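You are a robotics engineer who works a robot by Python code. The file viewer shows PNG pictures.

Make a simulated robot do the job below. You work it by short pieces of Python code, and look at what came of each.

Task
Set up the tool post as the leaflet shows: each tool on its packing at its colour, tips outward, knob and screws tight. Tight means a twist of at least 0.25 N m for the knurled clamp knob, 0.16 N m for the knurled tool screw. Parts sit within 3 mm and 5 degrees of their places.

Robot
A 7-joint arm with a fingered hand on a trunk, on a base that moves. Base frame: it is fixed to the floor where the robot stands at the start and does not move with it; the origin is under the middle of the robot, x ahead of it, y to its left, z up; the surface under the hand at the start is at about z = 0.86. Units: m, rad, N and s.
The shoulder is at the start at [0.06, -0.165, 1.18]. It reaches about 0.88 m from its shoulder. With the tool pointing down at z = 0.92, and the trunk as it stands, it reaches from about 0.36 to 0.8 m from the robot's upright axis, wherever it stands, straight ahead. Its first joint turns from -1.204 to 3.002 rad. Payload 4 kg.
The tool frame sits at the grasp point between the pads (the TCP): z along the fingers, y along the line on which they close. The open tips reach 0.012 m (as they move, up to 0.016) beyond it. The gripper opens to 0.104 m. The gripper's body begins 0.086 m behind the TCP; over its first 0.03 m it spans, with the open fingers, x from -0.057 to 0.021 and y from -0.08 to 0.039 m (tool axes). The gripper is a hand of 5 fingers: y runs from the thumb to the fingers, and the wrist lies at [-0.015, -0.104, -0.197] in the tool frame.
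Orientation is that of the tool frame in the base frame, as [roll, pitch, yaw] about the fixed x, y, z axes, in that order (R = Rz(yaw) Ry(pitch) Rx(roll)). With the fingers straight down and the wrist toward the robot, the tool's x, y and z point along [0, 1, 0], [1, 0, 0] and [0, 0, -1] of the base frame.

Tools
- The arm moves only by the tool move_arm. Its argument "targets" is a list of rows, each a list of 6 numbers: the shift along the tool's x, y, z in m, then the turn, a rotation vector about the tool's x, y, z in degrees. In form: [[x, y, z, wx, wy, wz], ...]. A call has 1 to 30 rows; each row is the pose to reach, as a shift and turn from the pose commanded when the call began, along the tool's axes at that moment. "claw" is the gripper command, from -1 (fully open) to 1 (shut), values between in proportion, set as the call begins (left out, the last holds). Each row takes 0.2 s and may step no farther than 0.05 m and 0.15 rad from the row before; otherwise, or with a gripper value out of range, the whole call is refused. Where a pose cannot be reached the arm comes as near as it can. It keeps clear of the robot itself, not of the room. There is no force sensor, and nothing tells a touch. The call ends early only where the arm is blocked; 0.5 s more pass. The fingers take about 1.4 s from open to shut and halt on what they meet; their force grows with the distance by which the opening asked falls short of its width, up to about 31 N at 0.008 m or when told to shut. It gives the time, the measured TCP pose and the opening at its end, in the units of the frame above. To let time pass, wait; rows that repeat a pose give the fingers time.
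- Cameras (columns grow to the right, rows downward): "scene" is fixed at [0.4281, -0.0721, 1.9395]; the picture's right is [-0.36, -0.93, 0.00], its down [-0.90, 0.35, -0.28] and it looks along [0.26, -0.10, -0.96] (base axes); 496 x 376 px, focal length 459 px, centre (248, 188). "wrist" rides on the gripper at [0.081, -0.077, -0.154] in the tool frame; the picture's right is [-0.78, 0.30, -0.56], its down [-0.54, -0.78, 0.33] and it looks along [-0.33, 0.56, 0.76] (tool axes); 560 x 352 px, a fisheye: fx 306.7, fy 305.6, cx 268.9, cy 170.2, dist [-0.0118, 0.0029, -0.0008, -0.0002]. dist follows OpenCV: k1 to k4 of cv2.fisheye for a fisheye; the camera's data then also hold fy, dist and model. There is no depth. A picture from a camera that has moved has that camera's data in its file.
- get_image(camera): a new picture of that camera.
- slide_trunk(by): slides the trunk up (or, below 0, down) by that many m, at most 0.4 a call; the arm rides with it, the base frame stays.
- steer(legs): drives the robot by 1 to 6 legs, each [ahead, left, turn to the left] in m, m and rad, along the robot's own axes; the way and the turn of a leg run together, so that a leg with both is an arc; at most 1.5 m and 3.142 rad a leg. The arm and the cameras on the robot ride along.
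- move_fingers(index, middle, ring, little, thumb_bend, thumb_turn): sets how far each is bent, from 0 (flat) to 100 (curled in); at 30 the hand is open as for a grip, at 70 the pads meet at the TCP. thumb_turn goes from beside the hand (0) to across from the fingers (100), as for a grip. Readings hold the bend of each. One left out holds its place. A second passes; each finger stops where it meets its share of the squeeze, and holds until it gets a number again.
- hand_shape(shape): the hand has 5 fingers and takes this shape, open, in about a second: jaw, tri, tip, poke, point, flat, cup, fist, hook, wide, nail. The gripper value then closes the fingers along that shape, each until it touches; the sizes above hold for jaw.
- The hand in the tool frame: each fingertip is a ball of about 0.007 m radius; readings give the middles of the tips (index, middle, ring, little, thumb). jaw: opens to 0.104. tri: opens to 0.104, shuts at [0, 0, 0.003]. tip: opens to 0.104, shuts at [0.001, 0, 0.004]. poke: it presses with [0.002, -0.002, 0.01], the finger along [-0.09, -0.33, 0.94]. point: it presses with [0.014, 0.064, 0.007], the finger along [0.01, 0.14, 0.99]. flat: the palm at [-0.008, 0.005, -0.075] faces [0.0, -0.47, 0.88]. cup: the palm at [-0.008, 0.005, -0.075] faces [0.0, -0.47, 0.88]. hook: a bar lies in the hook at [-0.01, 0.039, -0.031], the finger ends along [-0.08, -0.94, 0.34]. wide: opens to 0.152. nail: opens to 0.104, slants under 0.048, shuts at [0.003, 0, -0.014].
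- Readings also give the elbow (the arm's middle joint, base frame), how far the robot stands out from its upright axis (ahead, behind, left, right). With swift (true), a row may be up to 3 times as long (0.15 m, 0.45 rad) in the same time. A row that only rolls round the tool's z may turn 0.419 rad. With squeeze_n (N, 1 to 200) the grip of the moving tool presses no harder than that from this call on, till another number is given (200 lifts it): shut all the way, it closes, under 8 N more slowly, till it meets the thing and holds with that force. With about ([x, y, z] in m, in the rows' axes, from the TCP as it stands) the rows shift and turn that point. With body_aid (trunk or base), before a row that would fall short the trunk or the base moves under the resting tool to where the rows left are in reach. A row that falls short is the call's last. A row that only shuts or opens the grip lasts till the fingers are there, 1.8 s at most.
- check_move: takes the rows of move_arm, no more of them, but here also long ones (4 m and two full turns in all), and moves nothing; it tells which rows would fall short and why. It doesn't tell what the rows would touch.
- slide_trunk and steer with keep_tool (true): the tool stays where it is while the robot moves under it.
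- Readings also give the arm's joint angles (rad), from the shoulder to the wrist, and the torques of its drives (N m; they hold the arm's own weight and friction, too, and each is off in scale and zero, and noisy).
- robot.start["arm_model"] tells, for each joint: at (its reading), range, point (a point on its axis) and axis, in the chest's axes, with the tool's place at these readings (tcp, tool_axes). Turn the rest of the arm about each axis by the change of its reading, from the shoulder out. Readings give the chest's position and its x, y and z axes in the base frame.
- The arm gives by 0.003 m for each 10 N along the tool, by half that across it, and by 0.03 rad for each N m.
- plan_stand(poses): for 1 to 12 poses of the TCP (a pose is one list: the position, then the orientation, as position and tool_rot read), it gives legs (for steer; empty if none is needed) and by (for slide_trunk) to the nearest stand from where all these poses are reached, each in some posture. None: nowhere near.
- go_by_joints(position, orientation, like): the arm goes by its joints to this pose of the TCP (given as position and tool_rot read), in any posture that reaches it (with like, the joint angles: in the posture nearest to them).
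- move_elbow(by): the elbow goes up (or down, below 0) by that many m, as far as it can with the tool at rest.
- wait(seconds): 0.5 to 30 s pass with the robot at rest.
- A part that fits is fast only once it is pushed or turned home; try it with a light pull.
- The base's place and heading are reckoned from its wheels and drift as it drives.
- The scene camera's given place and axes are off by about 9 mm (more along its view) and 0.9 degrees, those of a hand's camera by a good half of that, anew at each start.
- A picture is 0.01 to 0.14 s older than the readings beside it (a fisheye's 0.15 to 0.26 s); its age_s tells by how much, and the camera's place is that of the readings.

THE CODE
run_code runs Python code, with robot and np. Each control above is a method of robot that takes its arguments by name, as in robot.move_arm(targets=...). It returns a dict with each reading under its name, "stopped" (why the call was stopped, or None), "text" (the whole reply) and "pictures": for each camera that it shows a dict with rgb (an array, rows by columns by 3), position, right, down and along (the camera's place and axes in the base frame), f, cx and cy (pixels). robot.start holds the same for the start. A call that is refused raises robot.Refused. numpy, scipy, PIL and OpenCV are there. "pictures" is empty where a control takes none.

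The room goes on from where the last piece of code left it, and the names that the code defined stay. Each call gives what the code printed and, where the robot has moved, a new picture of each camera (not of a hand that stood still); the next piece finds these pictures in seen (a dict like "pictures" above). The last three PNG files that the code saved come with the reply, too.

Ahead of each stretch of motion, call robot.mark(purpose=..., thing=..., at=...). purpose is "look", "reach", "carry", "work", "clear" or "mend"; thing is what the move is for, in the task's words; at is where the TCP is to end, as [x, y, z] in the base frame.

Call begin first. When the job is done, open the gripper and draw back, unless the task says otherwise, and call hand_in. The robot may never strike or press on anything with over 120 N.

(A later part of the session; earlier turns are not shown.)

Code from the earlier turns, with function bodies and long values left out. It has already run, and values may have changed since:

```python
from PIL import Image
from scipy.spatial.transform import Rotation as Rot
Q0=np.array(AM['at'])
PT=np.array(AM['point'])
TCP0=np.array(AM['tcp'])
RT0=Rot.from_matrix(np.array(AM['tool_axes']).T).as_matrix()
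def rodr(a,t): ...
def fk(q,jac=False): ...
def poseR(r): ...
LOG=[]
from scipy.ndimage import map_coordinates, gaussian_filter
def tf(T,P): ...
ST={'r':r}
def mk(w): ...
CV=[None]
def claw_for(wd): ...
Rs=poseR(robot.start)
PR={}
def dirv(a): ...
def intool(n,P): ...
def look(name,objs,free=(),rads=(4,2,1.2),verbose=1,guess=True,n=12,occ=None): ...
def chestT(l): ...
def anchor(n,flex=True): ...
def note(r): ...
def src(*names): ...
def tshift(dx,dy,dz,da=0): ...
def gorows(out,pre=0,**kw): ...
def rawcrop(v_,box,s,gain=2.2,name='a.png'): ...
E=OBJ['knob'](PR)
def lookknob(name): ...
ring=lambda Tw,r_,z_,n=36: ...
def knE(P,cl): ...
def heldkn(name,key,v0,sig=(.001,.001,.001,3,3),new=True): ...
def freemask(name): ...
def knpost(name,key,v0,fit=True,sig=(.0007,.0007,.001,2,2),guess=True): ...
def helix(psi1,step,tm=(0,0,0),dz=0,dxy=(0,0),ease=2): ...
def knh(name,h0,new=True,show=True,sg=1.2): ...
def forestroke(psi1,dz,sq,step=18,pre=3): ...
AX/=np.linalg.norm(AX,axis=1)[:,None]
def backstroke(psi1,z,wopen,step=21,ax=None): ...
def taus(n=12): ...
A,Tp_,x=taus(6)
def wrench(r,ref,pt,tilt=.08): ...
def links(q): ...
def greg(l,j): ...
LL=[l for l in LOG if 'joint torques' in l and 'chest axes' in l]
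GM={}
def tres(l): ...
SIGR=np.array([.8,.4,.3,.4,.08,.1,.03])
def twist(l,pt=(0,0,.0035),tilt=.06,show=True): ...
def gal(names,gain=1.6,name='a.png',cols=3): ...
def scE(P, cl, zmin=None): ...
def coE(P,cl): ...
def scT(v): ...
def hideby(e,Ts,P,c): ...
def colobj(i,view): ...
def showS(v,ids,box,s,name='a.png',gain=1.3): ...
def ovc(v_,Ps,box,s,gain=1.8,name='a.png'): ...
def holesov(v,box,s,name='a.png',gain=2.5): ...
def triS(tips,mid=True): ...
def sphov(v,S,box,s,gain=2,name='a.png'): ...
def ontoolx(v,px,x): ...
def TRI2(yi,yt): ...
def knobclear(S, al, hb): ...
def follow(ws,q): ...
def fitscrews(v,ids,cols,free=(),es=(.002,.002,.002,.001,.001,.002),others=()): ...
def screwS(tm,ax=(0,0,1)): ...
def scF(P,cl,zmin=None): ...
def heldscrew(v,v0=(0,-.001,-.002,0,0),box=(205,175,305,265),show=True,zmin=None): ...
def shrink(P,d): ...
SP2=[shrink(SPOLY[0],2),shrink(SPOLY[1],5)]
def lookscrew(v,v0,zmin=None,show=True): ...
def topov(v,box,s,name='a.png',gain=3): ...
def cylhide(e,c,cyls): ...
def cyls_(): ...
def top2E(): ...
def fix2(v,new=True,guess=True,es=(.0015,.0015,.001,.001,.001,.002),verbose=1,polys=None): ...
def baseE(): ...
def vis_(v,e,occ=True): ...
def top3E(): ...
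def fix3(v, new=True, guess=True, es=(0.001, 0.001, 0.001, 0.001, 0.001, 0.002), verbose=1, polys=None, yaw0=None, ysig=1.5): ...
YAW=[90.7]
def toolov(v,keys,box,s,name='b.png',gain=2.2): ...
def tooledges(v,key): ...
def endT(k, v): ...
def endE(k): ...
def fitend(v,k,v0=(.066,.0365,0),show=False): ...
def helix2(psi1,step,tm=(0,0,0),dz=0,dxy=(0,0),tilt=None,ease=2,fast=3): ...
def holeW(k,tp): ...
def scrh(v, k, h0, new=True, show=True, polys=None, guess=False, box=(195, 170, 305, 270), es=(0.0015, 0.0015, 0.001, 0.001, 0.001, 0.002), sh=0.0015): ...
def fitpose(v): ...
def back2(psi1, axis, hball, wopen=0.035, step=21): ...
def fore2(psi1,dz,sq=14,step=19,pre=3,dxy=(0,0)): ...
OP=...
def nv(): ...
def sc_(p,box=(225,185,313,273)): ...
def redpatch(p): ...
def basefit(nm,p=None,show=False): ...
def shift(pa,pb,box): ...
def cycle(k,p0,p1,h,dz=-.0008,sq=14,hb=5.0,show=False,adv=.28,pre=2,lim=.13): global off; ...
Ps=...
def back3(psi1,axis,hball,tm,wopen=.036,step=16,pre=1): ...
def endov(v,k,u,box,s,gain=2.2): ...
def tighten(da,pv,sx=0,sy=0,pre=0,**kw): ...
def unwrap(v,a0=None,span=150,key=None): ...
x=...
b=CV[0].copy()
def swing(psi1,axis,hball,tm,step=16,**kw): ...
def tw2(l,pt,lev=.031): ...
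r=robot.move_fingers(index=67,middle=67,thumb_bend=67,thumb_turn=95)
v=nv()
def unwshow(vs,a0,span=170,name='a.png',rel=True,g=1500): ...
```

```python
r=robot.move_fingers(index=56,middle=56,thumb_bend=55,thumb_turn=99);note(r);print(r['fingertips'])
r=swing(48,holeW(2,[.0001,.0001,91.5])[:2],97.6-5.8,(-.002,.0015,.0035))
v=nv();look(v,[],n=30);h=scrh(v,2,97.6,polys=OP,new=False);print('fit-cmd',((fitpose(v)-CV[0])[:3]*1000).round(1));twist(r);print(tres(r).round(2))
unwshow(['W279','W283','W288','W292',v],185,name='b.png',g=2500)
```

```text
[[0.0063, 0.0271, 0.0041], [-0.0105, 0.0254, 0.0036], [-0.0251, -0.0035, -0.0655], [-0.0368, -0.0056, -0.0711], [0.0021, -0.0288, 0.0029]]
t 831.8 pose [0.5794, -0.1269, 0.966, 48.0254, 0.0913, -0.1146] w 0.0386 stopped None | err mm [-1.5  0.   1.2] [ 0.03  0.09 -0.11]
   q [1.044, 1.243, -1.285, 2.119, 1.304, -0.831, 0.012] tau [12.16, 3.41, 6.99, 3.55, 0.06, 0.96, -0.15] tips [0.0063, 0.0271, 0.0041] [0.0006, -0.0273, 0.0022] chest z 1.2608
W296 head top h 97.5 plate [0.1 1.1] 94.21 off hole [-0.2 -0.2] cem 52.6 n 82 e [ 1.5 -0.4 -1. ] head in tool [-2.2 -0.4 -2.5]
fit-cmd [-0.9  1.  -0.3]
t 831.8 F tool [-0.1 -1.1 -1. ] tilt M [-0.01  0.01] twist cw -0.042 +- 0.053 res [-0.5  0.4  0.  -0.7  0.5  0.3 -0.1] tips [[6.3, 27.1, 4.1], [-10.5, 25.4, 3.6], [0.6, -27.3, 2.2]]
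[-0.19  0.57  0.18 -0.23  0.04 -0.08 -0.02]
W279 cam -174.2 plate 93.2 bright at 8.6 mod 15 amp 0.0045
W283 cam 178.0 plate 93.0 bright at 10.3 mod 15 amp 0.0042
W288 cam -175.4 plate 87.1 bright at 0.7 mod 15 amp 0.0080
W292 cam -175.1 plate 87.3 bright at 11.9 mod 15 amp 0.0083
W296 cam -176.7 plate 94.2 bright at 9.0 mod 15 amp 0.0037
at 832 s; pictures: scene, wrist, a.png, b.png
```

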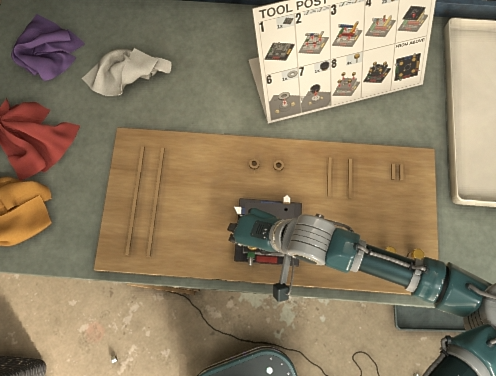

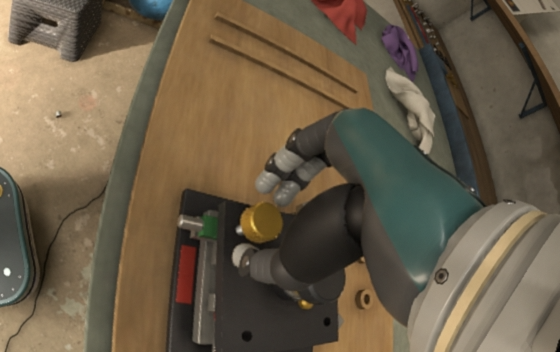

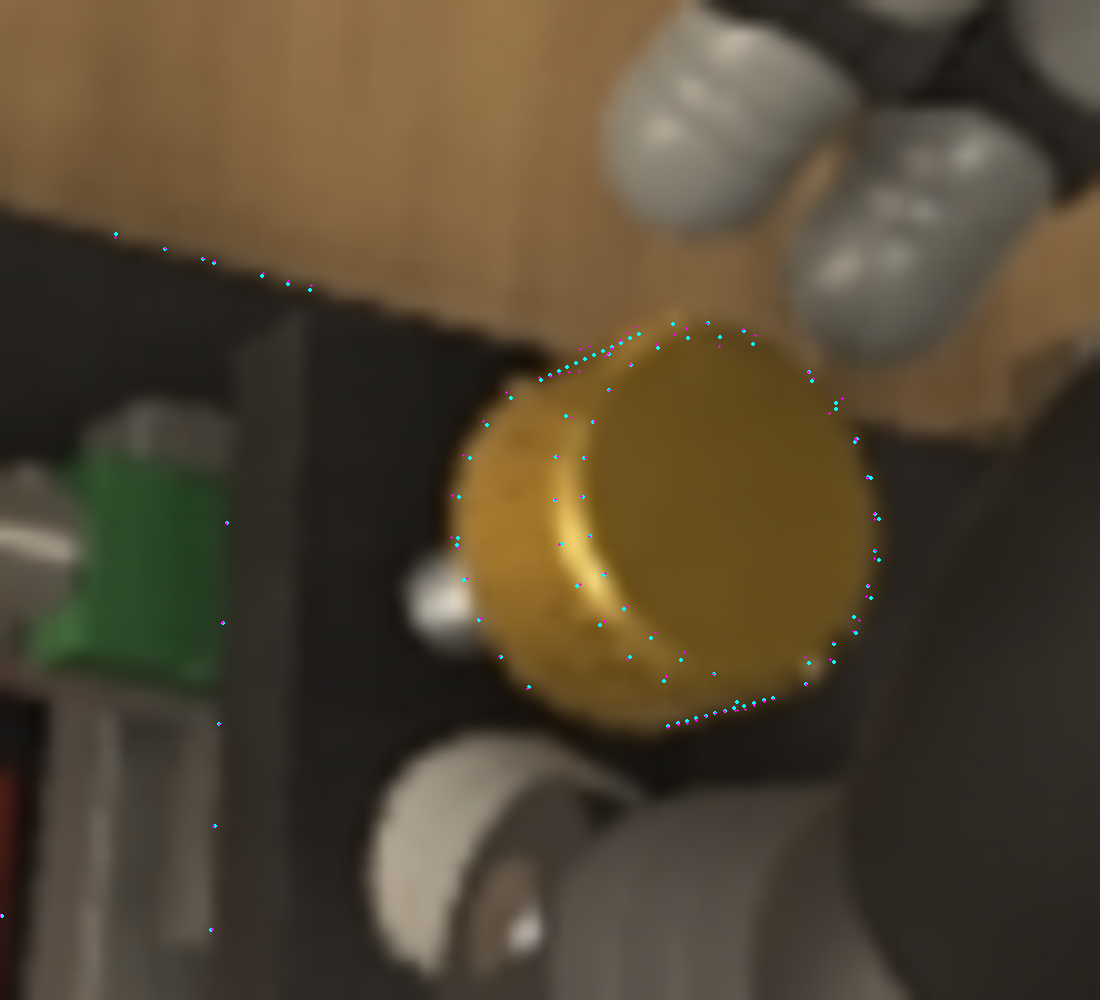

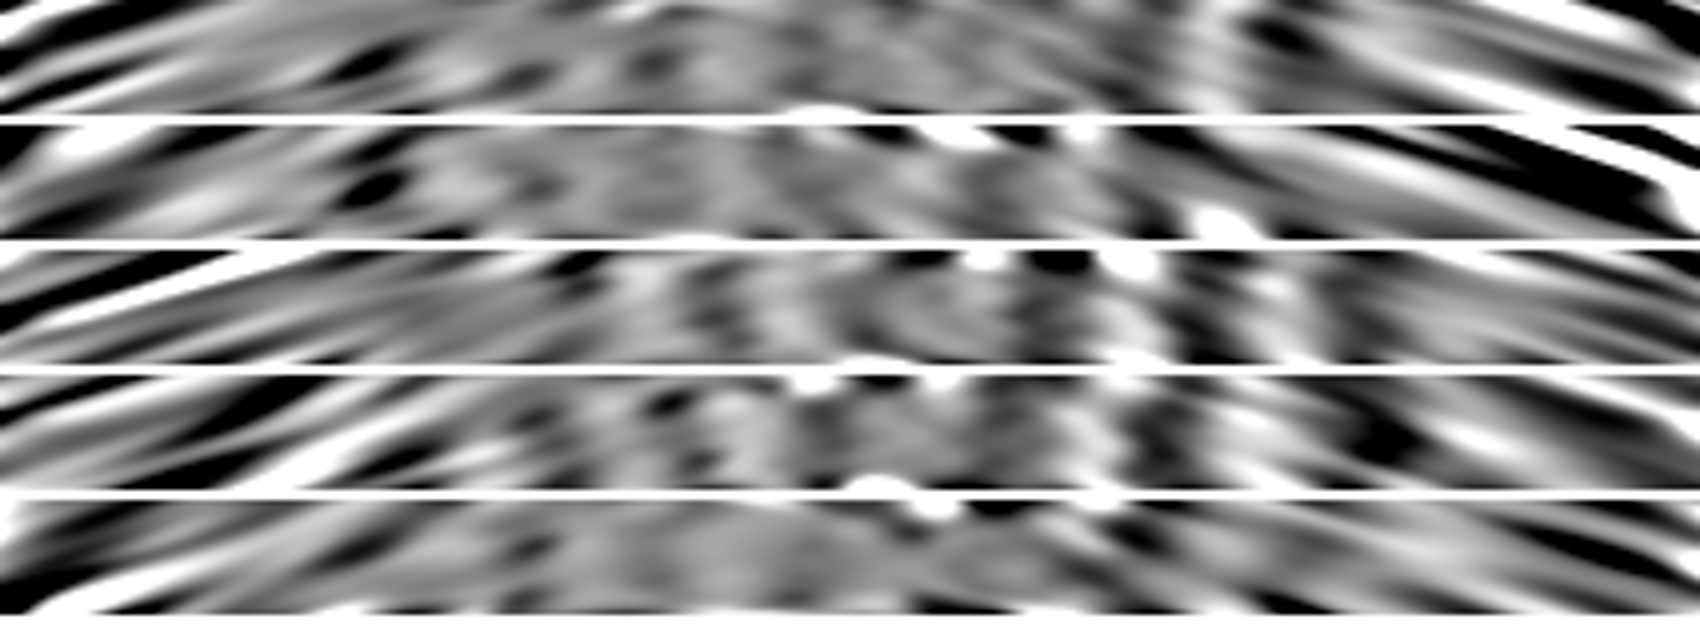

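```python
for l in LOG:
    if 'joint torques' in l and 380<l['t']<606 and l.get('shape') in('tri','jaw') and l['width']>.01:
        try:
            w=twist(l,show=False)
            if np.abs(w[:3]).max()>2.5: print(l['t'],l['shape'],round(l['width']*1000),'z',l['position'][2],'F',w[:3].round(1),'M',w[3:].round(2))
        except Exception as e: pass
rawcrop('W296',(150,170,380,352),7,2.5,'a.png')
```

```text
402.9 tri 17 z 0.8956 F [-4.1  2.7  5.9] M [-0.01 -0.01  0.07]
404.6 tri 16 z 0.9145 F [  0.2  -0.2 -10.9] M [ 0.03  0.01 -0.05]
412.6 tri 39 z 0.9013 F [-0.4  1.5  3.3] M [ 0.01 -0.   -0.03]
413.9 tri 37 z 0.9027 F [-0.8  2.1 15.6] M [ 0.01 -0.04  0.  ]
416.0 tri 19 z 0.9011 F [-3.1  1.4 20.7] M [ 0.02 -0.03  0.07]
417.7 tri 17 z 0.9043 F [  0.8  -0.7 -11.6] M [-0.03  0.02 -0.05]
420.2 tri 17 z 0.9159 F [  0.3   0.7 -11.4] M [-0.02  0.02 -0.07]
421.4 tri 18 z 0.905 F [ 1.8 -3.3  1.3] M [ 0.01 -0.03 -0.12]
515.0 tri 63 z 0.8946 F [-0.9  4.6  5.2] M [-0.02  0.   -0.05]
555.1 tri 40 z 0.9039 F [0.5 0.3 2.6] M [-0.01  0.01 -0.12]
563.4 tri 42 z 0.904 F [0.4 0.4 7.5] M [ 0.   -0.   -0.06]
564.9 tri 23 z 0.9039 F [-0.6  0.7  6.6] M [ 0.01 -0.01 -0.04]
565.6 tri 20 z 0.9026 F [-4.5 -1.7  1.3] M [-0.03  0.01  0.12]
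576.6 tri 42 z 0.9041 F [ 0.6 -3.2  0.6] M [-0.02  0.   -0.04]
578.1 tri 40 z 0.9035 F [ 1.  -4.2  1.6] M [-0.01  0.02 -0.07]
585.3 tri 64 z 0.8922 F [0.9 2.8 1.8] M [-0.   -0.02 -0.03]
587.4 tri 62 z 0.912 F [ -2.1   3.  -13.3] M [-0.02  0.    0.08]
590.0 tri 61 z 0.9116 F [  0.    4.1 -10.8] M [ 0.   -0.03  0.04]
592.9 tri 61 z 0.9858 F [-0.8  4.  -8.8] M [ 0.01 -0.02 -0.03]
594.9 tri 61 z 0.9638 F [  0.    3.3 -10.2] M [ 0.02 -0.02 -0.01]
596.5 tri 61 z 0.9477 F [-0.5  4.6 -8.6] M [ 0.01 -0.01 -0.05]
at 832 s; pictures: a.png
```

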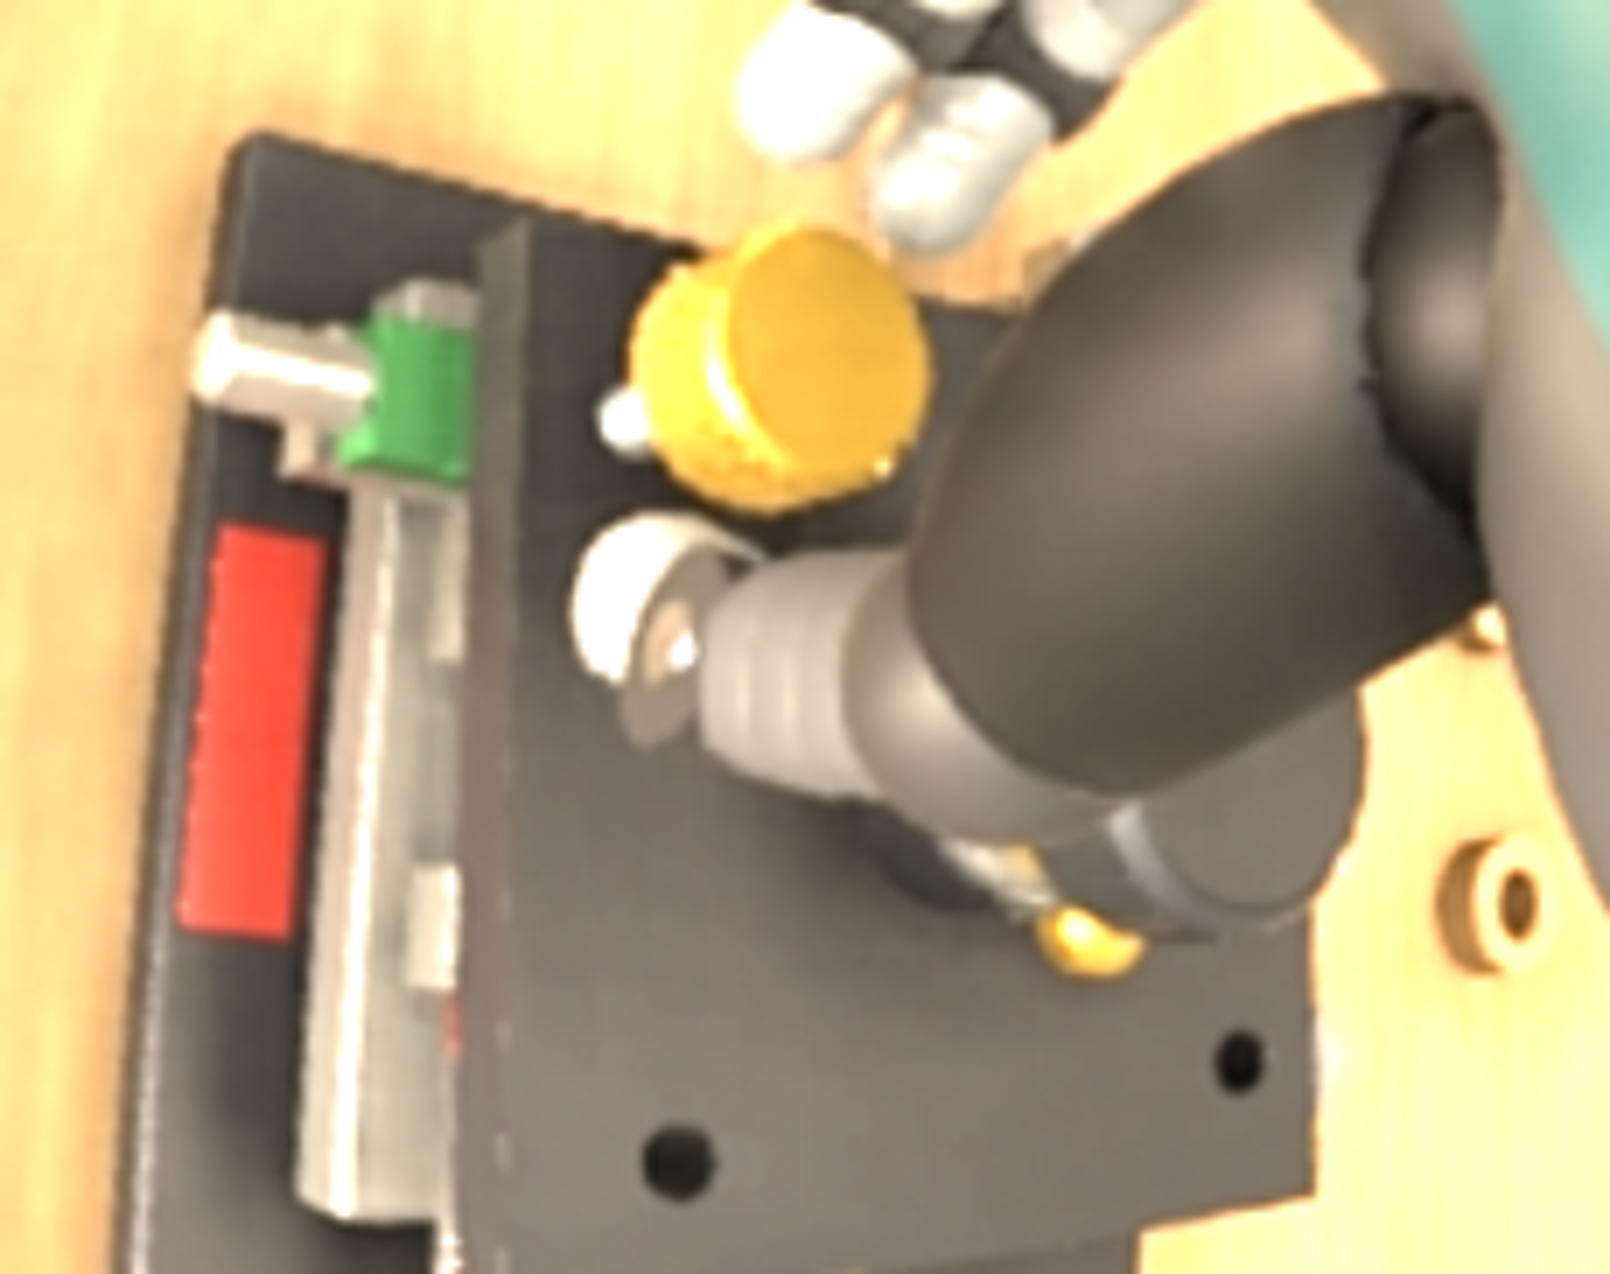

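```python
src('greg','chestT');print([g.round(3) for g in GM])
from scipy.optimize import least_squares
LL=[l for l in LOG if 'joint angles' in l and 'chest axes' in l]
Qs=np.array([l['joint angles'] for l in LL]);Ps=np.array([tf(np.linalg.inv(chestT(l)),np.array(l['position'])) for l in LL]);Rs=np.array([chestT(l)[:3,:3].T@poseR(l) for l in LL])
F_=[fk(q,True) for q in Qs];E=np.array([f[1].T@(p_-f[0]) for f,p_ in zip(F_,Ps)]);ER=np.array([Rot.from_matrix(f[1].T@R).as_rotvec() for f,R in zip(F_,Rs)])
print(len(LL),'pos err in tool mean',(E.mean(0)*1000).round(1),'sd',(E.std(0)*1000).round(1),'rot',ER.mean(0).round(4),ER.std(0).round(4))
# linear fit: shifts of each joint's axis and of the tool
A=[];b=[]
for q,f,p_ in zip(Qs,F_,Ps):
    R=np.eye(3);cols=[]
    for i in range(7):
        Ri=rodr(AX[i],q[i]-Q0[i]);cols.append(R@(np.eye(3)-Ri));R=R@Ri
    cols.append(R);cols.append(f[2][:3]*.1);A.append(np.concatenate(cols,1));b.append(p_-f[0])
A=np.concatenate(A);b=np.concatenate(b);x=np.linalg.lstsq(np.r_[A/.001,np.eye(A.shape[1])/.004],np.r_[b/.001,np.zeros(A.shape[1])],rcond=None)[0]
print('res',(b-A@x).std()*1000);print((x[:24].reshape(8,3)*1000).round(1))
def lever(PT6,T0): 
    a=RT0.T@AX[6];d=RT0.T@(T0-PT6)+[0,0,.0035];return np.cross(a,d).round(4),a.round(3)
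print(lever(PT[6],TCP0),lever(PT[6]+x[18:21],TCP0+x[21:24]))
```

```text
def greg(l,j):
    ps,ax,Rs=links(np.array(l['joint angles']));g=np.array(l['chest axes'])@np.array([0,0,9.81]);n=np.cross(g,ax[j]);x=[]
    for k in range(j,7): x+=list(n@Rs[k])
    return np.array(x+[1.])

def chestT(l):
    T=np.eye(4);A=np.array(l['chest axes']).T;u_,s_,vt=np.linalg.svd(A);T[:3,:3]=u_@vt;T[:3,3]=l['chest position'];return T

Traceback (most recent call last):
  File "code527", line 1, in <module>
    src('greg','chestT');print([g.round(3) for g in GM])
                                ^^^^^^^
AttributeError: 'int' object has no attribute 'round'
at 832 s; pictures: none, as the robot has not moved
```

```python
print({j:GM[j].round(3) for j in(5,6)});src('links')
from scipy.optimize import least_squares
LL=[l for l in LOG if 'joint angles' in l and 'chest axes' in l]
Qs=np.array([l['joint angles'] for l in LL]);Pc=np.array([tf(np.linalg.inv(chestT(l)),np.array(l['position'])) for l in LL]);Rc=np.array([chestT(l)[:3,:3].T@poseR(l) for l in LL])
F_=[fk(q,True) for q in Qs];E_=np.array([f[1].T@(p_-f[0]) for f,p_ in zip(F_,Pc)]);ER=np.array([Rot.from_matrix(f[1].T@R).as_rotvec() for f,R in zip(F_,Rc)])
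print(len(LL),'pos err in tool mean',(E_.mean(0)*1000).round(1),'sd',(E_.std(0)*1000).round(1),'rot',ER.mean(0).round(4),ER.std(0).round(4))
A_=[];b_=[]
for q,f,p_ in zip(Qs,F_,Pc):
    R=np.eye(3);cols=[]
    for i in range(7):
        Ri=rodr(AX[i],q[i]-Q0[i]);cols.append(R@(np.eye(3)-Ri));R=R@Ri
    cols.append(R);cols.append(f[2][:3]*1.);A_.append(np.concatenate(cols,1));b_.append(p_-f[0])
A_=np.concatenate(A_);b_=np.concatenate(b_);x_=np.linalg.lstsq(np.r_[A_/.001,np.eye(A_.shape[1])/.004],np.r_[b_/.001,np.zeros(A_.shape[1])],rcond=None)[0]
print('res',(b_-A_@x_).std()*1000);print((x_[:24].reshape(8,3)*1000).round(1),x_[24:].round(4))
def lever(PT6,T0): 
    a=RT0.T@AX[6];d=RT0.T@(T0-PT6)+[0,0,.0035];return np.cross(a,d).round(4),a.round(3)
print(lever(PT[6],TCP0),lever(PT[6]+x_[18:21],TCP0+x_[21:24]))
```

```text
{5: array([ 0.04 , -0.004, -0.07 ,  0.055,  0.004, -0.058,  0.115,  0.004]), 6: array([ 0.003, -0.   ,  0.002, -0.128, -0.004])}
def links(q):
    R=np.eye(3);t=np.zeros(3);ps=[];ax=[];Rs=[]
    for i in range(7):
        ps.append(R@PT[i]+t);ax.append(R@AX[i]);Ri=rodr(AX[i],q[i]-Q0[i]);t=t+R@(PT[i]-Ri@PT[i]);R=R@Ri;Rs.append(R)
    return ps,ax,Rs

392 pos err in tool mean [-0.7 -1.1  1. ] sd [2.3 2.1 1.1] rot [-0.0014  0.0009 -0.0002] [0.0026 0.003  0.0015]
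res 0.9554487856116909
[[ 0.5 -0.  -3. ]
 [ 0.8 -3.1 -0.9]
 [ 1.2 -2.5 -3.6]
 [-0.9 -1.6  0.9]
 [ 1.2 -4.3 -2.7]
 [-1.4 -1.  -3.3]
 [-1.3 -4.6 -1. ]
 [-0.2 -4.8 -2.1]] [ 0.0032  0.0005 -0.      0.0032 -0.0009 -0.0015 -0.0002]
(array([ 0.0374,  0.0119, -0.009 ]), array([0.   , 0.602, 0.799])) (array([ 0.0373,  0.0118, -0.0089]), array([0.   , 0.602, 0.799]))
at 832 s; pictures: none, as the robot has not moved
```

```python
anchor(v,flex=False);print(intool(v,PR['sh'+v])*1000)
r=gorows(np.array([mk(tshift(-1.6,0.5,0))]),claw=claw_for(.036),squeeze_n=200);print(r['shape'],r['bend'],r['fingertips'])
```

```text
[-2.1541 -0.4396 -2.4861]
t 832.4 pose [0.5794, -0.1263, 0.9645, 48.14, 0.0913, -0.1146] w 0.0355 stopped None | err mm [-2.1  0.3 -0. ] [-0.02  0.03 -0.02]
   q [1.042, 1.241, -1.283, 2.114, 1.306, -0.831, 0.01] tau [12.37, 3.11, 6.87, 4.23, -0.05, 1.05, -0.1] tips [0.0094, 0.0237, 0.0046] [0.0005, -0.0245, 0.0025] chest z 1.261
tri [57.0, 58.0, 95.0, 96.0, 56.0, 100.0] [[0.0094, 0.0237, 0.0046], [-0.0086, 0.0229, 0.0033], [-0.0252, -0.0069, -0.0557], [-0.0366, -0.009, -0.0629], [0.0005, -0.0245, 0.0025]]
at 832 s; pictures: scene, wrist
```

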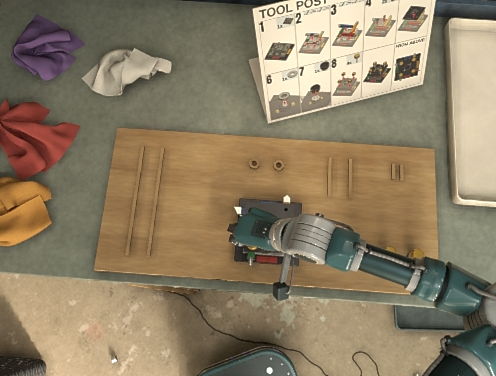

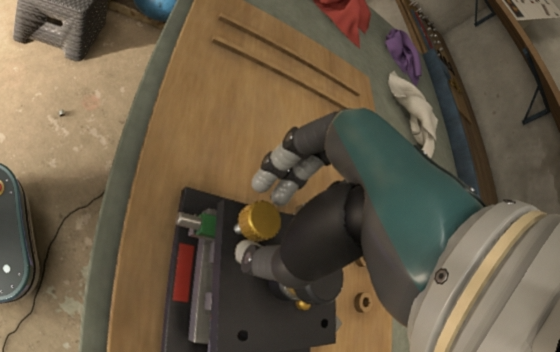

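```python
b=CV[0].copy();cl=[mk(tshift(-2.0*u,1.2*u,0)) for u in(0,.4,.8,1,1)];CV[0]=cl[-1];a=b[3]-13;out=helix2(b[3]-26,5,(-.0005,.0028,.0035),dxy=-.001*dirv(a+90)[:2],ease=1,fast=1);CV[0]=b
r=gorows(np.r_[cl,out],claw=claw_for(.007),squeeze_n=200);twist(r,pt=(-.002,.0025,.0035));print(tres(r).round(2),'cautious',tw2(r,(-.002,.0025,.0035)))
v=nv();YAW[0]=89;look(v,[],n=20);h=scrh(v,2,97.6,polys=SP2,new=False);print('fit-cmd',((fitpose(v)-CV[0])[:3]*1000).round(1),(fitpose(v)-CV[0])[3:].round(2),ST['r']['width'])
```

```text
t 835.7 pose [0.583, -0.1273, 0.9654, 22.2425, 0.034, 0.2292] w 0.0139 stopped None | err mm [-0.9 -0.6  0.9] [ 0.09 -0.03  0.33]
   q [0.972, 1.215, -1.241, 2.236, 0.853, -0.99, 0.73] tau [13.38, 4.75, 6.97, 3.26, -0.48, -0.24, -0.13] tips [0.0101, 0.0135, 0.0044] [-0.0041, -0.0159, 0.0013] chest z 1.261
t 835.7 F tool [-3.2 -3.6 -2.3] tilt M [ 0.02 -0.01] twist cw 0.159 +- 0.052 res [ 1.5 -2.1  0.6 -0.6  0.3 -1.3 -0.1] tips [[10.1, 13.5, 4.4], [-7.9, 15.3, 4.1], [-4.1, -15.9, 1.3]]
[ 1.44  1.48  0.42 -1.04 -0.18 -1.05 -0.  ] cautious 0.131
W297 head top h 97.3 plate [ 0.4 -0.4] 87.61 off hole [-0.1 -0.1] cem 38.8 n 52 e [1.5 0.3 0. ] head in tool [-2.3  2.2 -3. ]
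fit-cmd [ 0.1  1.6 -0.7] [ 0.51 -0.1   0.31] 0.0139
at 836 s; pictures: scene, wrist, a.png
```

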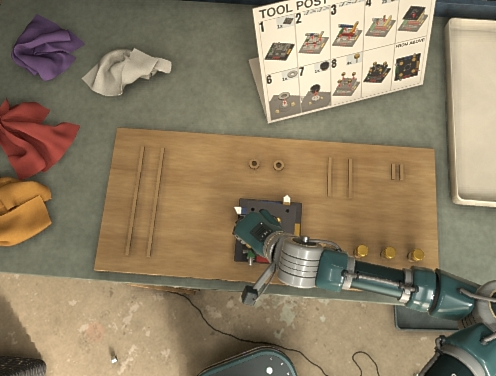

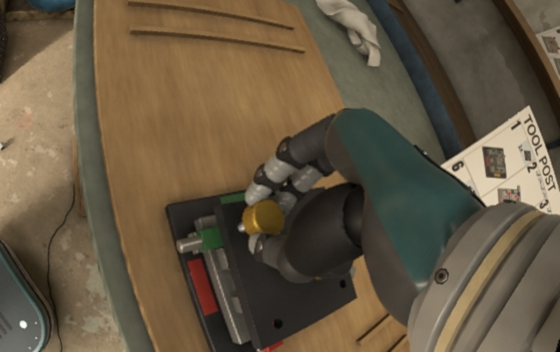

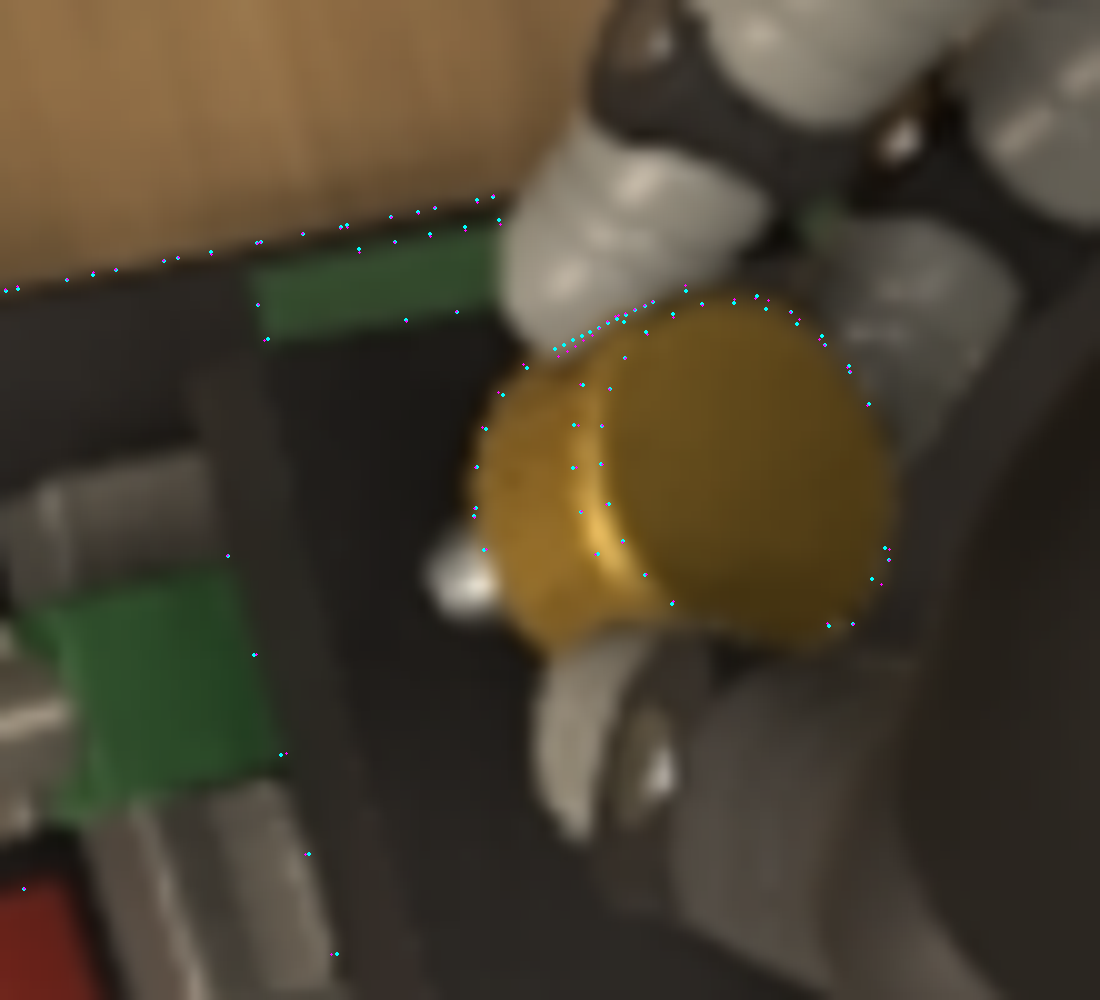

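```python
w=tighten(9,(-.0023,.0022,.0035),sx=-2.0,sy=0.5);r=ST['r'];print(tres(r).round(2),'cautious',tw2(r,(-.002,.0025,.0035)))
v=nv();look(v,[],n=20);h=scrh(v,2,97.6,polys=SP2,new=False);print('fit-cmd',((fitpose(v)-CV[0])[:3]*1000).round(1),(fitpose(v)-CV[0])[3:].round(2),ST['r']['width'])
```

```text
t 836.8 pose [0.5839, -0.1255, 0.964, 13.419, 0.1485, 0.1146] w 0.0132 stopped None | err mm [-1.3  2.5 -0.5] [0.26 0.08 0.21]
   q [0.953, 1.182, -1.225, 2.262, 0.747, -1.108, 0.927] tau [13.65, 5.71, 7.14, 1.99, -0.82, -0.57, -0.12] tips [0.0098, 0.0129, 0.0036] [-0.0041, -0.0159, 0.0013] chest z 1.261
t 836.8 F tool [-5.1 -1.8 -1.4] tilt M [0.03 0.01] twist cw 0.232 +- 0.051 res [ 1.5 -1.3  0.9 -1.9  1.1 -0.6 -0.2] tips [[9.8, 12.9, 3.6], [-9.1, 14.7, 4.3], [-4.1, -15.9, 1.3]]
[ 1.61  2.35  0.68 -2.51 -0.42 -1.23  0.01] cautious 0.201
W298 head top h 97.6 plate [ 0.3 -0.4] 87.68 off hole [-0.1 -0. ] cem 38.8 n 59 e [ 2.6 -0.9 -1.3] head in tool [ 0.6  1.2 -3.1]
fit-cmd [ 0.5  0.9 -0.5] [ 0.45 -0.11  0.15] 0.0132
at 837 s; pictures: scene, wrist, a.png
```

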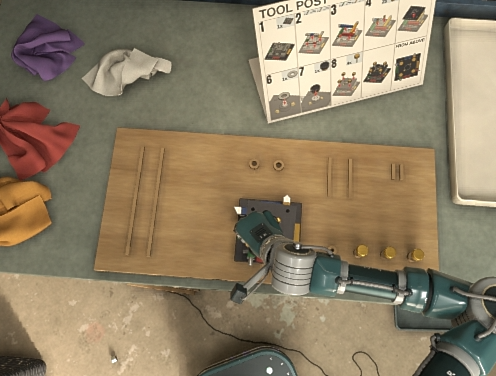

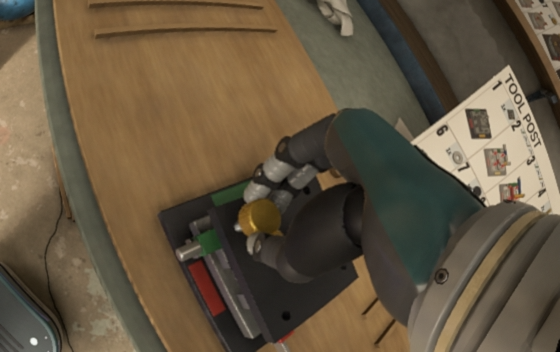

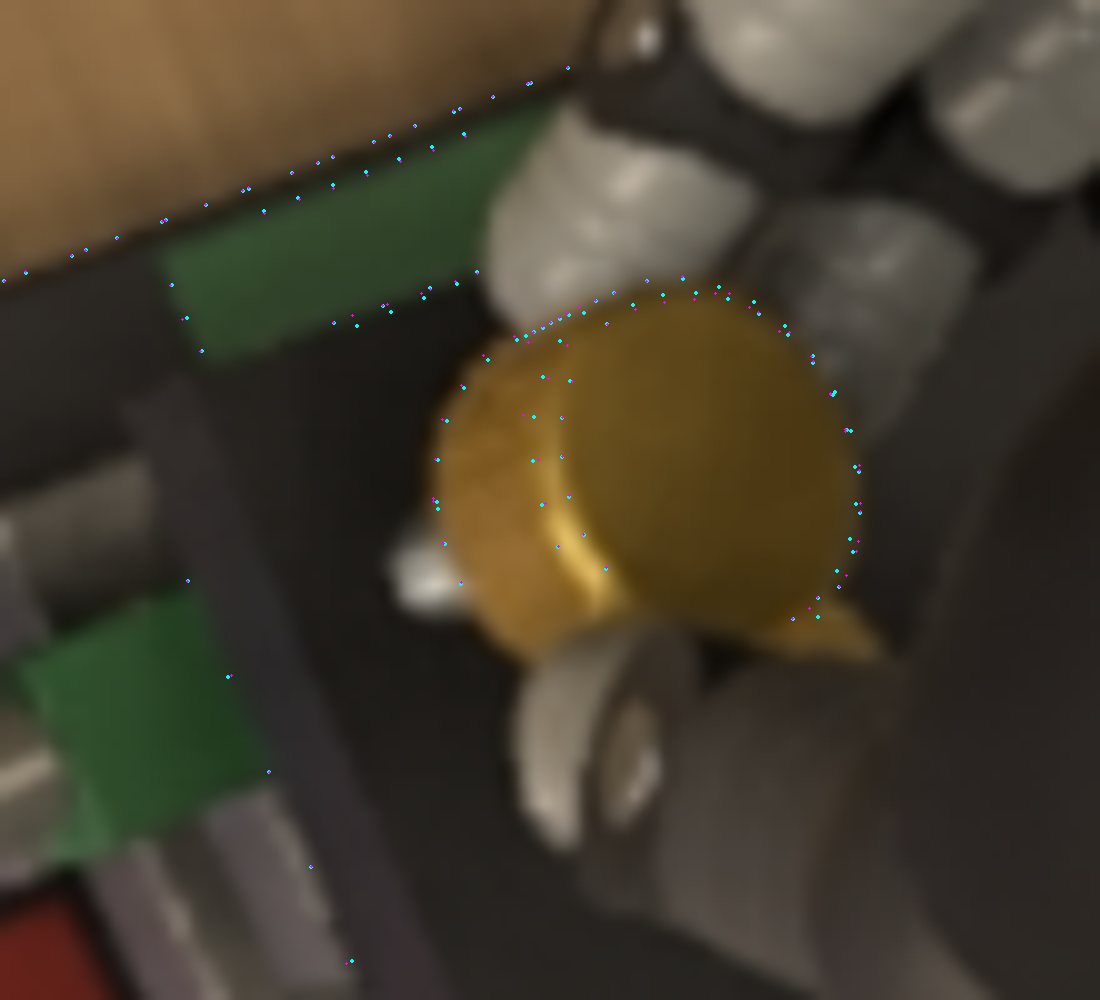

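```python
w=tighten(3,(.0006,.0012,.0035),sx=-2.5,sy=0);r=ST['r'];print(tres(r).round(2),'cautious',tw2(r,(.001,.0015,.0035)))
v=nv();look(v,[],n=20);h=scrh(v,2,97.6,polys=SP2,new=False);print('fit-cmd',((fitpose(v)-CV[0])[:3]*1000).round(1),(fitpose(v)-CV[0])[3:].round(2),ST['r']['width'])
```

```text
t 837.7 pose [0.5843, -0.1365, 0.9651, 9.4083, -0.034, -0.4011] w 0.0112 stopped None | err mm [-1.4 -6.1  0.6] [-0.75 -0.1  -0.31]
   q [0.948, 1.18, -1.22, 2.267, 0.714, -1.15, 0.988] tau [11.61, -1.82, 6.27, 9.85, 0.58, 3.74, 0.1] tips [0.0138, 0.016, 0.0046] [0.0046, -0.0156, 0.0016] chest z 1.2608
t 837.7 F tool [12.2  2.4 -0.6] tilt M [-0.03  0.01] twist cw -0.351 +- 0.057 res [-0.9  2.6 -1.3  1.9 -1.   2.   0.2] tips [[13.8, 16.0, 4.6], [-8.9, 2.2, -1.2], [4.6, -15.6, 1.6]]
[-0.41 -5.24 -0.18  5.32  1.01  3.14  0.23] cautious -0.25
W299 head top h 96.8 plate [-0.  -0.1] 86.61 off hole [0.3 0.2] cem 37.7 n 61 e [ 2.7  1.5 -0.2] head in tool [ 8.2  3.3 -2.5]
fit-cmd [ 0.4 -3.4 -0.6] [-0.18 -0.03 -0.18] 0.0112
at 838 s; pictures: scene, wrist, a.png
```

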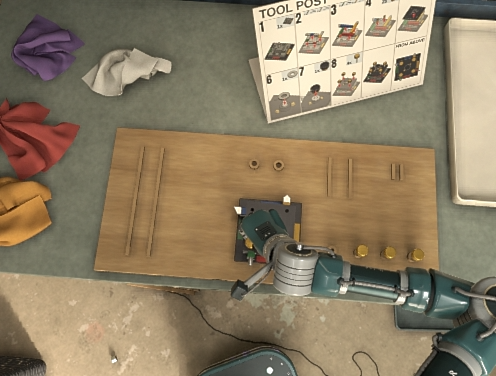

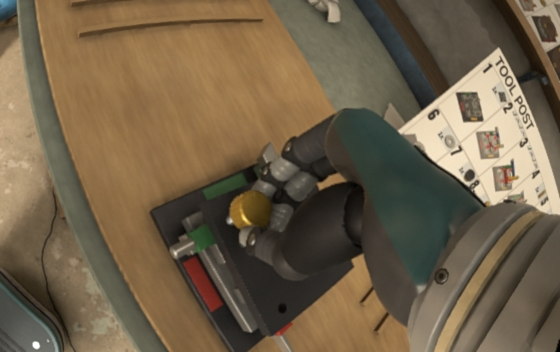

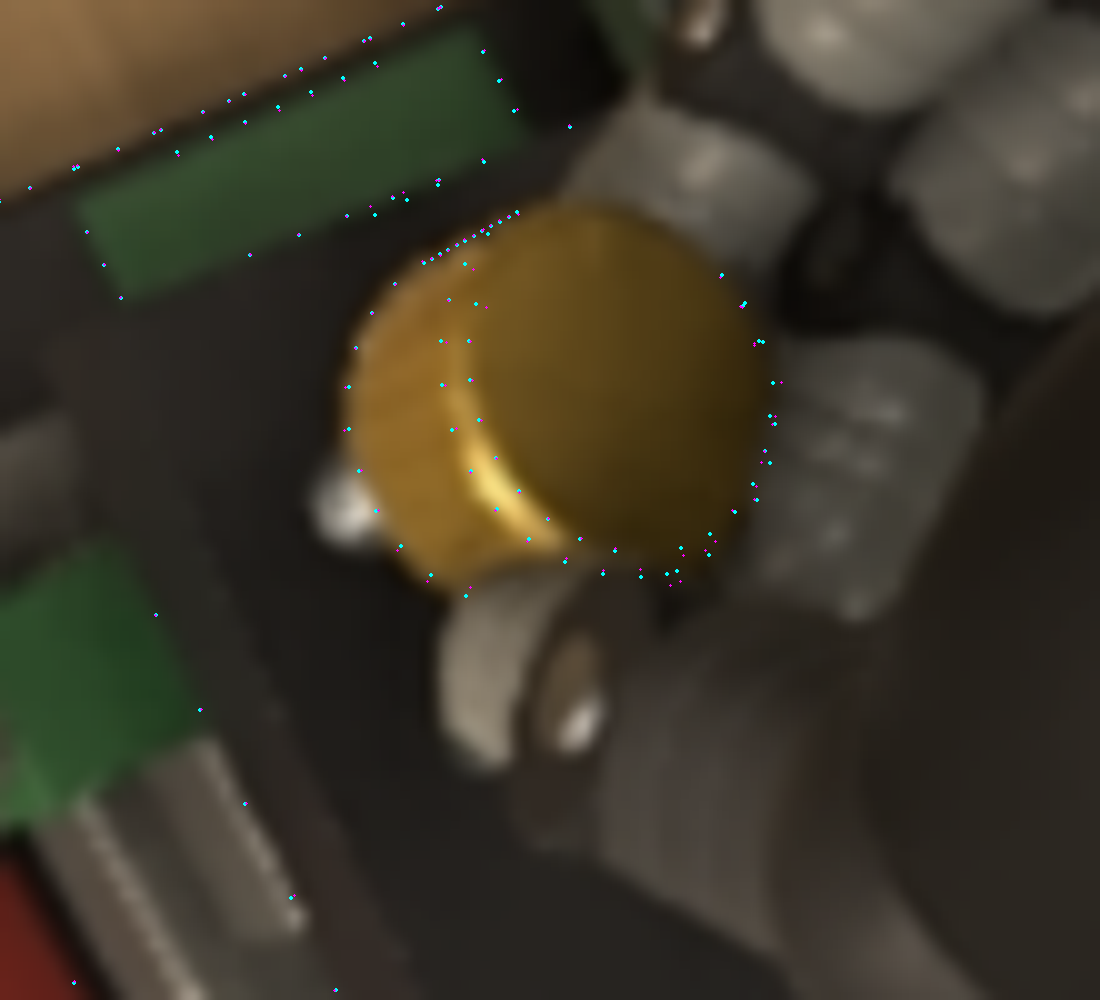

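```python
LF=[l for l in LL if 'joint torques' in l];RES=np.array([tres(l) for l in LF]);ok=(np.abs(RES)<2.5*SIGR).all(1);print(len(LF),ok.sum(),RES[ok].std(0).round(3))
LG_=[l for l,o in zip(LF,ok) if o]
XG=np.zeros((len(LG_),7,21));TG_=np.array([l['joint torques'] for l in LG_])
for i,l in enumerate(LG_):
    for j in range(7): XG[i,j,3*j:]=greg(l,j)[:-1]
sd_=RES[ok].std(0)
def resf(x): return np.r_[((x[21:28]*(XG@x[:21])+x[28:35]-TG_)/sd_).ravel(),(x[21:28]-1)/.15,x[:21]/5]
c0_=np.linalg.lstsq((XG/sd_[None,:,None]).reshape(-1,21),(TG_/sd_).ravel(),rcond=1e-6)[0]
so=least_squares(resf,np.r_[c0_,np.ones(7),np.zeros(7)]);xs=so.x;Cv_=np.linalg.inv(so.jac.T@so.jac)
print('scale',xs[21:28].round(3),'rel sd',np.sqrt([Cv_[21+j,21+j]+Cv_[21,21]-2*Cv_[21,21+j] for j in range(7)]).round(3));print('zero',xs[28:].round(2));print(xs[:21].reshape(7,3).round(3));print('res',(xs[21:28]*(XG@xs[:21])+xs[28:35]-TG_).std(0).round(3))
```

```text
392 231 [0.514 0.345 0.198 0.294 0.065 0.088 0.024]
scale [1.098 0.778 0.751 1.251 0.741 1.177 0.917] rel sd [0.    0.022 0.031 0.028 0.047 0.044 0.16 ]
zero [ 0.11 -1.29  0.99  1.37  0.05  0.12 -0.13]
[[-0.005 -0.     0.003]
 [-0.346 -0.739  0.394]
 [-0.263 -0.766  0.417]
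 [ 0.376  0.046  0.023]
 [ 0.363  0.096  0.014]
 [ 0.035 -0.006 -0.062]
 [ 0.046  0.002 -0.054]]
res [0.49  0.334 0.198 0.3   0.065 0.089 0.024]
at 838 s; pictures: none, as the robot has not moved
```

```python
SCL=xs[21:28].copy();SDR=np.array([.5,.335,.2,.3,.065,.089,.024])
def tres2(l):
    X=np.zeros((7,21))
    for j in range(7): X[j,3*j:]=greg(l,j)[:-1]
    return np.array(l['joint torques'])-xs[21:28]*(X@xs[:21])-xs[28:35]
def twist3(l,pt=(-.001,.002,.0035),s7=.85,tilt=.05,k=1.):
    q=np.array(l['joint angles']);p_,R_,J,ps=fk(q,True);S=SCL*k;S[6]=s7;d=tres2(l)/S;sg=np.hypot(SDR/S,.04*d)
    Jp=np.r_[R_.T@(J[:3]+np.cross(J[3:].T,R_@np.array(pt)).T),R_.T@J[3:]];A2=np.r_[Jp.T/sg[:,None],np.diag([1/40,1/40,1/40,1/tilt,1/tilt,1/2.])]
    w=np.linalg.lstsq(A2,np.r_[d/sg,np.zeros(6)],rcond=None)[0];return w,(d-Jp.T@w)/sg,np.sqrt(np.linalg.inv(A2.T@A2)[5,5])
for l in LOG:
    if 'joint torques' not in l: continue
    t_=l['t']
    if t_ in(404.6,417.7,420.2,590.0,592.9,594.9,596.5,707.8,715.3,716.6) or (t_>731 and l['width']<.025):
        w,rs,sd=twist3(l);print(t_,'F',w[:3].round(1),'T(s7=.75,1,1.25)',[round(float(twist3(l,s7=s)[0][5]),2) for s in(.75,1,1.25)],'+-%.2f'%sd,'tau7 %.2f'%tres2(l)[6],'res',rs.round(1))
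```

```text
404.6 F [  0.1   0.  -13.1] T(s7=.75,1,1.25) [-0.01, -0.03, -0.05] +-0.04 tau7 0.09 res [ 0.2 -1.2  0.5 -0.1 -0.8 -0.3  0.2]
417.7 F [  0.5  -0.6 -13. ] T(s7=.75,1,1.25) [0.04, -0.0, -0.03] +-0.05 tau7 0.12 res [-1.2  1.4  0.3  0.5 -0.9  0.3  0.2]
420.2 F [  0.4  -0.4 -13.3] T(s7=.75,1,1.25) [-0.0, -0.04, -0.06] +-0.05 tau7 0.09 res [-1.2  1.   0.9  0.7 -1.1 -0.   0.2]
590.0 F [ -0.1   5.3 -12.3] T(s7=.75,1,1.25) [0.1, 0.04, -0.0] +-0.04 tau7 0.17 res [-0.2  0.4 -0.2  1.   0.5 -0.6 -0.3]
592.9 F [ -0.6   4.2 -12.2] T(s7=.75,1,1.25) [-0.01, -0.05, -0.07] +-0.04 tau7 0.08 res [-0.7  0.7 -0.2  0.1  0.9 -0.2 -0.3]
594.9 F [  0.    3.8 -13.5] T(s7=.75,1,1.25) [0.02, -0.02, -0.05] +-0.04 tau7 0.13 res [ 0.2  0.7 -0.2  0.7 -0.2 -0.3 -0. ]
596.5 F [ -0.8   5.2 -11.4] T(s7=.75,1,1.25) [-0.01, -0.04, -0.06] +-0.04 tau7 0.09 res [-0.9 -0.4  0.3 -0.8  0.8  0.3 -0.1]
707.8 F [14.2 -4.9  1.7] T(s7=.75,1,1.25) [0.22, 0.04, -0.07] +-0.06 tau7 0.45 res [-0.4  0.9  0.9 -0.7  0.5  0.2 -0.2]
715.3 F [-1.1  0.6 -3. ] T(s7=.75,1,1.25) [0.05, 0.04, 0.04] +-0.04 tau7 0.02 res [-0.5 -1.  -0.2  0.4 -0.4 -0.4  0.1]
716.6 F [-5.7  0.2 -5.7] T(s7=.75,1,1.25) [0.44, 0.38, 0.35] +-0.05 tau7 0.15 res [-0.8  1.3  0.6  0.3 -0.2  0.1  0. ]
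732.0 F [-1.6  0.4 -0.4] T(s7=.75,1,1.25) [0.07, 0.07, 0.07] +-0.05 tau7 0.01 res [ 0.5 -0.9  0.4  0.6 -1.1 -0.1  0.4]
735.4 F [ 0.9 -1.5  1.7] T(s7=.75,1,1.25) [0.01, 0.01, 0.01] +-0.04 tau7 0.00 res [-0.6 -0.7  0.6 -0.2  0.2 -0.2 -0.1]
741.6 F [-1.3 -1.6  2.8] T(s7=.75,1,1.25) [0.02, 0.04, 0.05] +-0.04 tau7 -0.06 res [-0.5 -0.3  0.8 -0.4  0.3 -0.1 -0.1]
748.2 F [ 0.3 -1.3  1.8] T(s7=.75,1,1.25) [0.07, 0.06, 0.05] +-0.04 tau7 0.02 res [-0.5 -1.1 -0.1  0.2 -0.4 -0.4  0. ]
754.8 F [ 1.3 -1.2  0.2] T(s7=.75,1,1.25) [-0.03, -0.03, -0.03] +-0.04 tau7 0.00 res [-0.6 -0.3  1.2 -0.5  0.5 -0.  -0.1]
761.3 F [1.3 0.1 1.1] T(s7=.75,1,1.25) [-0.02, -0.03, -0.03] +-0.04 tau7 0.01 res [ 1.3 -0.4  0.9 -1.3  1.3  0.  -0.2]
768.0 F [-2.1  1.8  1.1] T(s7=.75,1,1.25) [0.09, 0.09, 0.09] +-0.04 tau7 0.00 res [ 1.7 -0.7 -0.9 -0.2  0.1 -0.2 -0. ]
773.9 F [-3.7  0.7  0.3] T(s7=.75,1,1.25) [0.05, 0.07, 0.09] +-0.04 tau7 -0.07 res [ 0.4  0.   0.3 -0.4  0.4  0.1 -0. ]
779.9 F [-4.   0.6  0.9] T(s7=.75,1,1.25) [0.06, 0.09, 0.1] +-0.04 tau7 -0.08 res [ 1.5 -0.6 -0.8 -0.2  0.1 -0.2 -0. ]
785.6 F [-2.  -1.8 -1.9] T(s7=.75,1,1.25) [0.02, 0.03, 0.05] +-0.04 tau7 -0.06 res [ 1.8 -1.3  0.1 -1.   0.8 -0.3 -0.1]
791.5 F [-1.8 -0.4  1.2] T(s7=.75,1,1.25) [-0.02, 0.01, 0.03] +-0.04 tau7 -0.08 res [ 0.7 -1.4 -0.6 -0.1 -0.2 -0.5 -0. ]
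797.6 F [-13.1  -3.2  -1.9] T(s7=.75,1,1.25) [0.11, 0.23, 0.3] +-0.05 tau7 -0.31 res [ 0.9 -0.7 -0.3 -0.3  0.2 -0.4 -0. ]
803.3 F [-2.6  1.4 -1.2] T(s7=.75,1,1.25) [0.0, 0.02, 0.03] +-0.05 tau7 -0.05 res [ 0.6 -0.8  0.1 -0.4  0.2 -0.4 -0. ]
805.5 F [ 1.6 -2.2 -4.5] T(s7=.75,1,1.25) [0.19, 0.12, 0.09] +-0.05 tau7 0.16 res [ 0.7 -1.2 -0.2  0.6 -0.7 -0.6  0.1]
806.8 F [-8.2 -8.5 -1.6] T(s7=.75,1,1.25) [0.06, 0.15, 0.21] +-0.05 tau7 -0.25 res [ 0.2  0.4 -0.  -0.4  0.4  0.3 -0.1]
810.0 F [ 2.5  1.3 -2.1] T(s7=.75,1,1.25) [-0.04, -0.07, -0.08] +-0.05 tau7 0.06 res [-1.2  1.1 -0.   1.  -0.8  0.4  0.1]
811.3 F [-3.4 -1.9 -4.3] T(s7=.75,1,1.25) [0.17, 0.16, 0.15] +-0.05 tau7 0.02 res [-0.9  0.7  0.2  0.1 -0.1  0.3  0. ]
812.3 F [-2.6 -2.7 -4.4] T(s7=.75,1,1.25) [0.24, 0.21, 0.19] +-0.05 tau7 0.07 res [ 1.1 -1.7  0.1 -0.3  0.2 -0.7 -0.1]
813.6 F [-3.3 -3.3 -5.3] T(s7=.75,1,1.25) [0.25, 0.23, 0.21] +-0.04 tau7 0.06 res [ 1.6 -1.7  0.1 -0.7  0.7 -0.6 -0.1]
819.7 F [-4.  -0.7 -1.1] T(s7=.75,1,1.25) [0.2, 0.19, 0.19] +-0.05 tau7 0.01 res [ 0.6 -1.   0.7 -1.1  1.1 -0.3 -0.2]
820.5 F [-2.9 -1.6 -2.8] T(s7=.75,1,1.25) [0.28, 0.24, 0.22] +-0.05 tau7 0.09 res [-1.   0.1  0.2  0.5 -0.5 -0.   0.1]
822.0 F [ 6.7 -1.3 -1. ] T(s7=.75,1,1.25) [0.18, 0.07, 0.01] +-0.05 tau7 0.28 res [ 1.3 -0.6  0.3 -0.9  1.  -0.1 -0.1]
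826.5 F [-2.2 -2.   1.3] T(s7=.75,1,1.25) [-0.02, 0.02, 0.04] +-0.05 tau7 -0.10 res [-0.6  1.6 -0.4  0.1  0.2  0.7 -0.1]
828.1 F [-1.3 -3.1 -0.3] T(s7=.75,1,1.25) [0.11, 0.11, 0.11] +-0.05 tau7 0.00 res [ 0.8 -0.9 -0.6  0.7 -0.8 -0.5  0.1]
829.5 F [-0.9 -1.4  0.8] T(s7=.75,1,1.25) [0.04, 0.04, 0.05] +-0.05 tau7 -0.02 res [ 0.8 -0.4 -0.1 -0.4  0.4 -0.1 -0.1]
835.7 F [-3.4 -3.8 -3.2] T(s7=.75,1,1.25) [0.16, 0.17, 0.17] +-0.05 tau7 -0.01 res [ 1.1 -0.9 -0.1 -0.4  0.4 -0.4 -0.1]
836.8 F [-5.4 -1.5 -2.4] T(s7=.75,1,1.25) [0.23, 0.23, 0.23] +-0.04 tau7 0.00 res [ 0.7  0.7  0.2 -1.   1.1  0.4 -0.1]
837.7 F [12.6  1.9  0.4] T(s7=.75,1,1.25) [-0.22, -0.3, -0.36] +-0.05 tau7 0.22 res [-0.5  0.2  0.6 -0.3  0.4  0.2 -0.1]
at 838 s; pictures: none, as the robot has not moved
```

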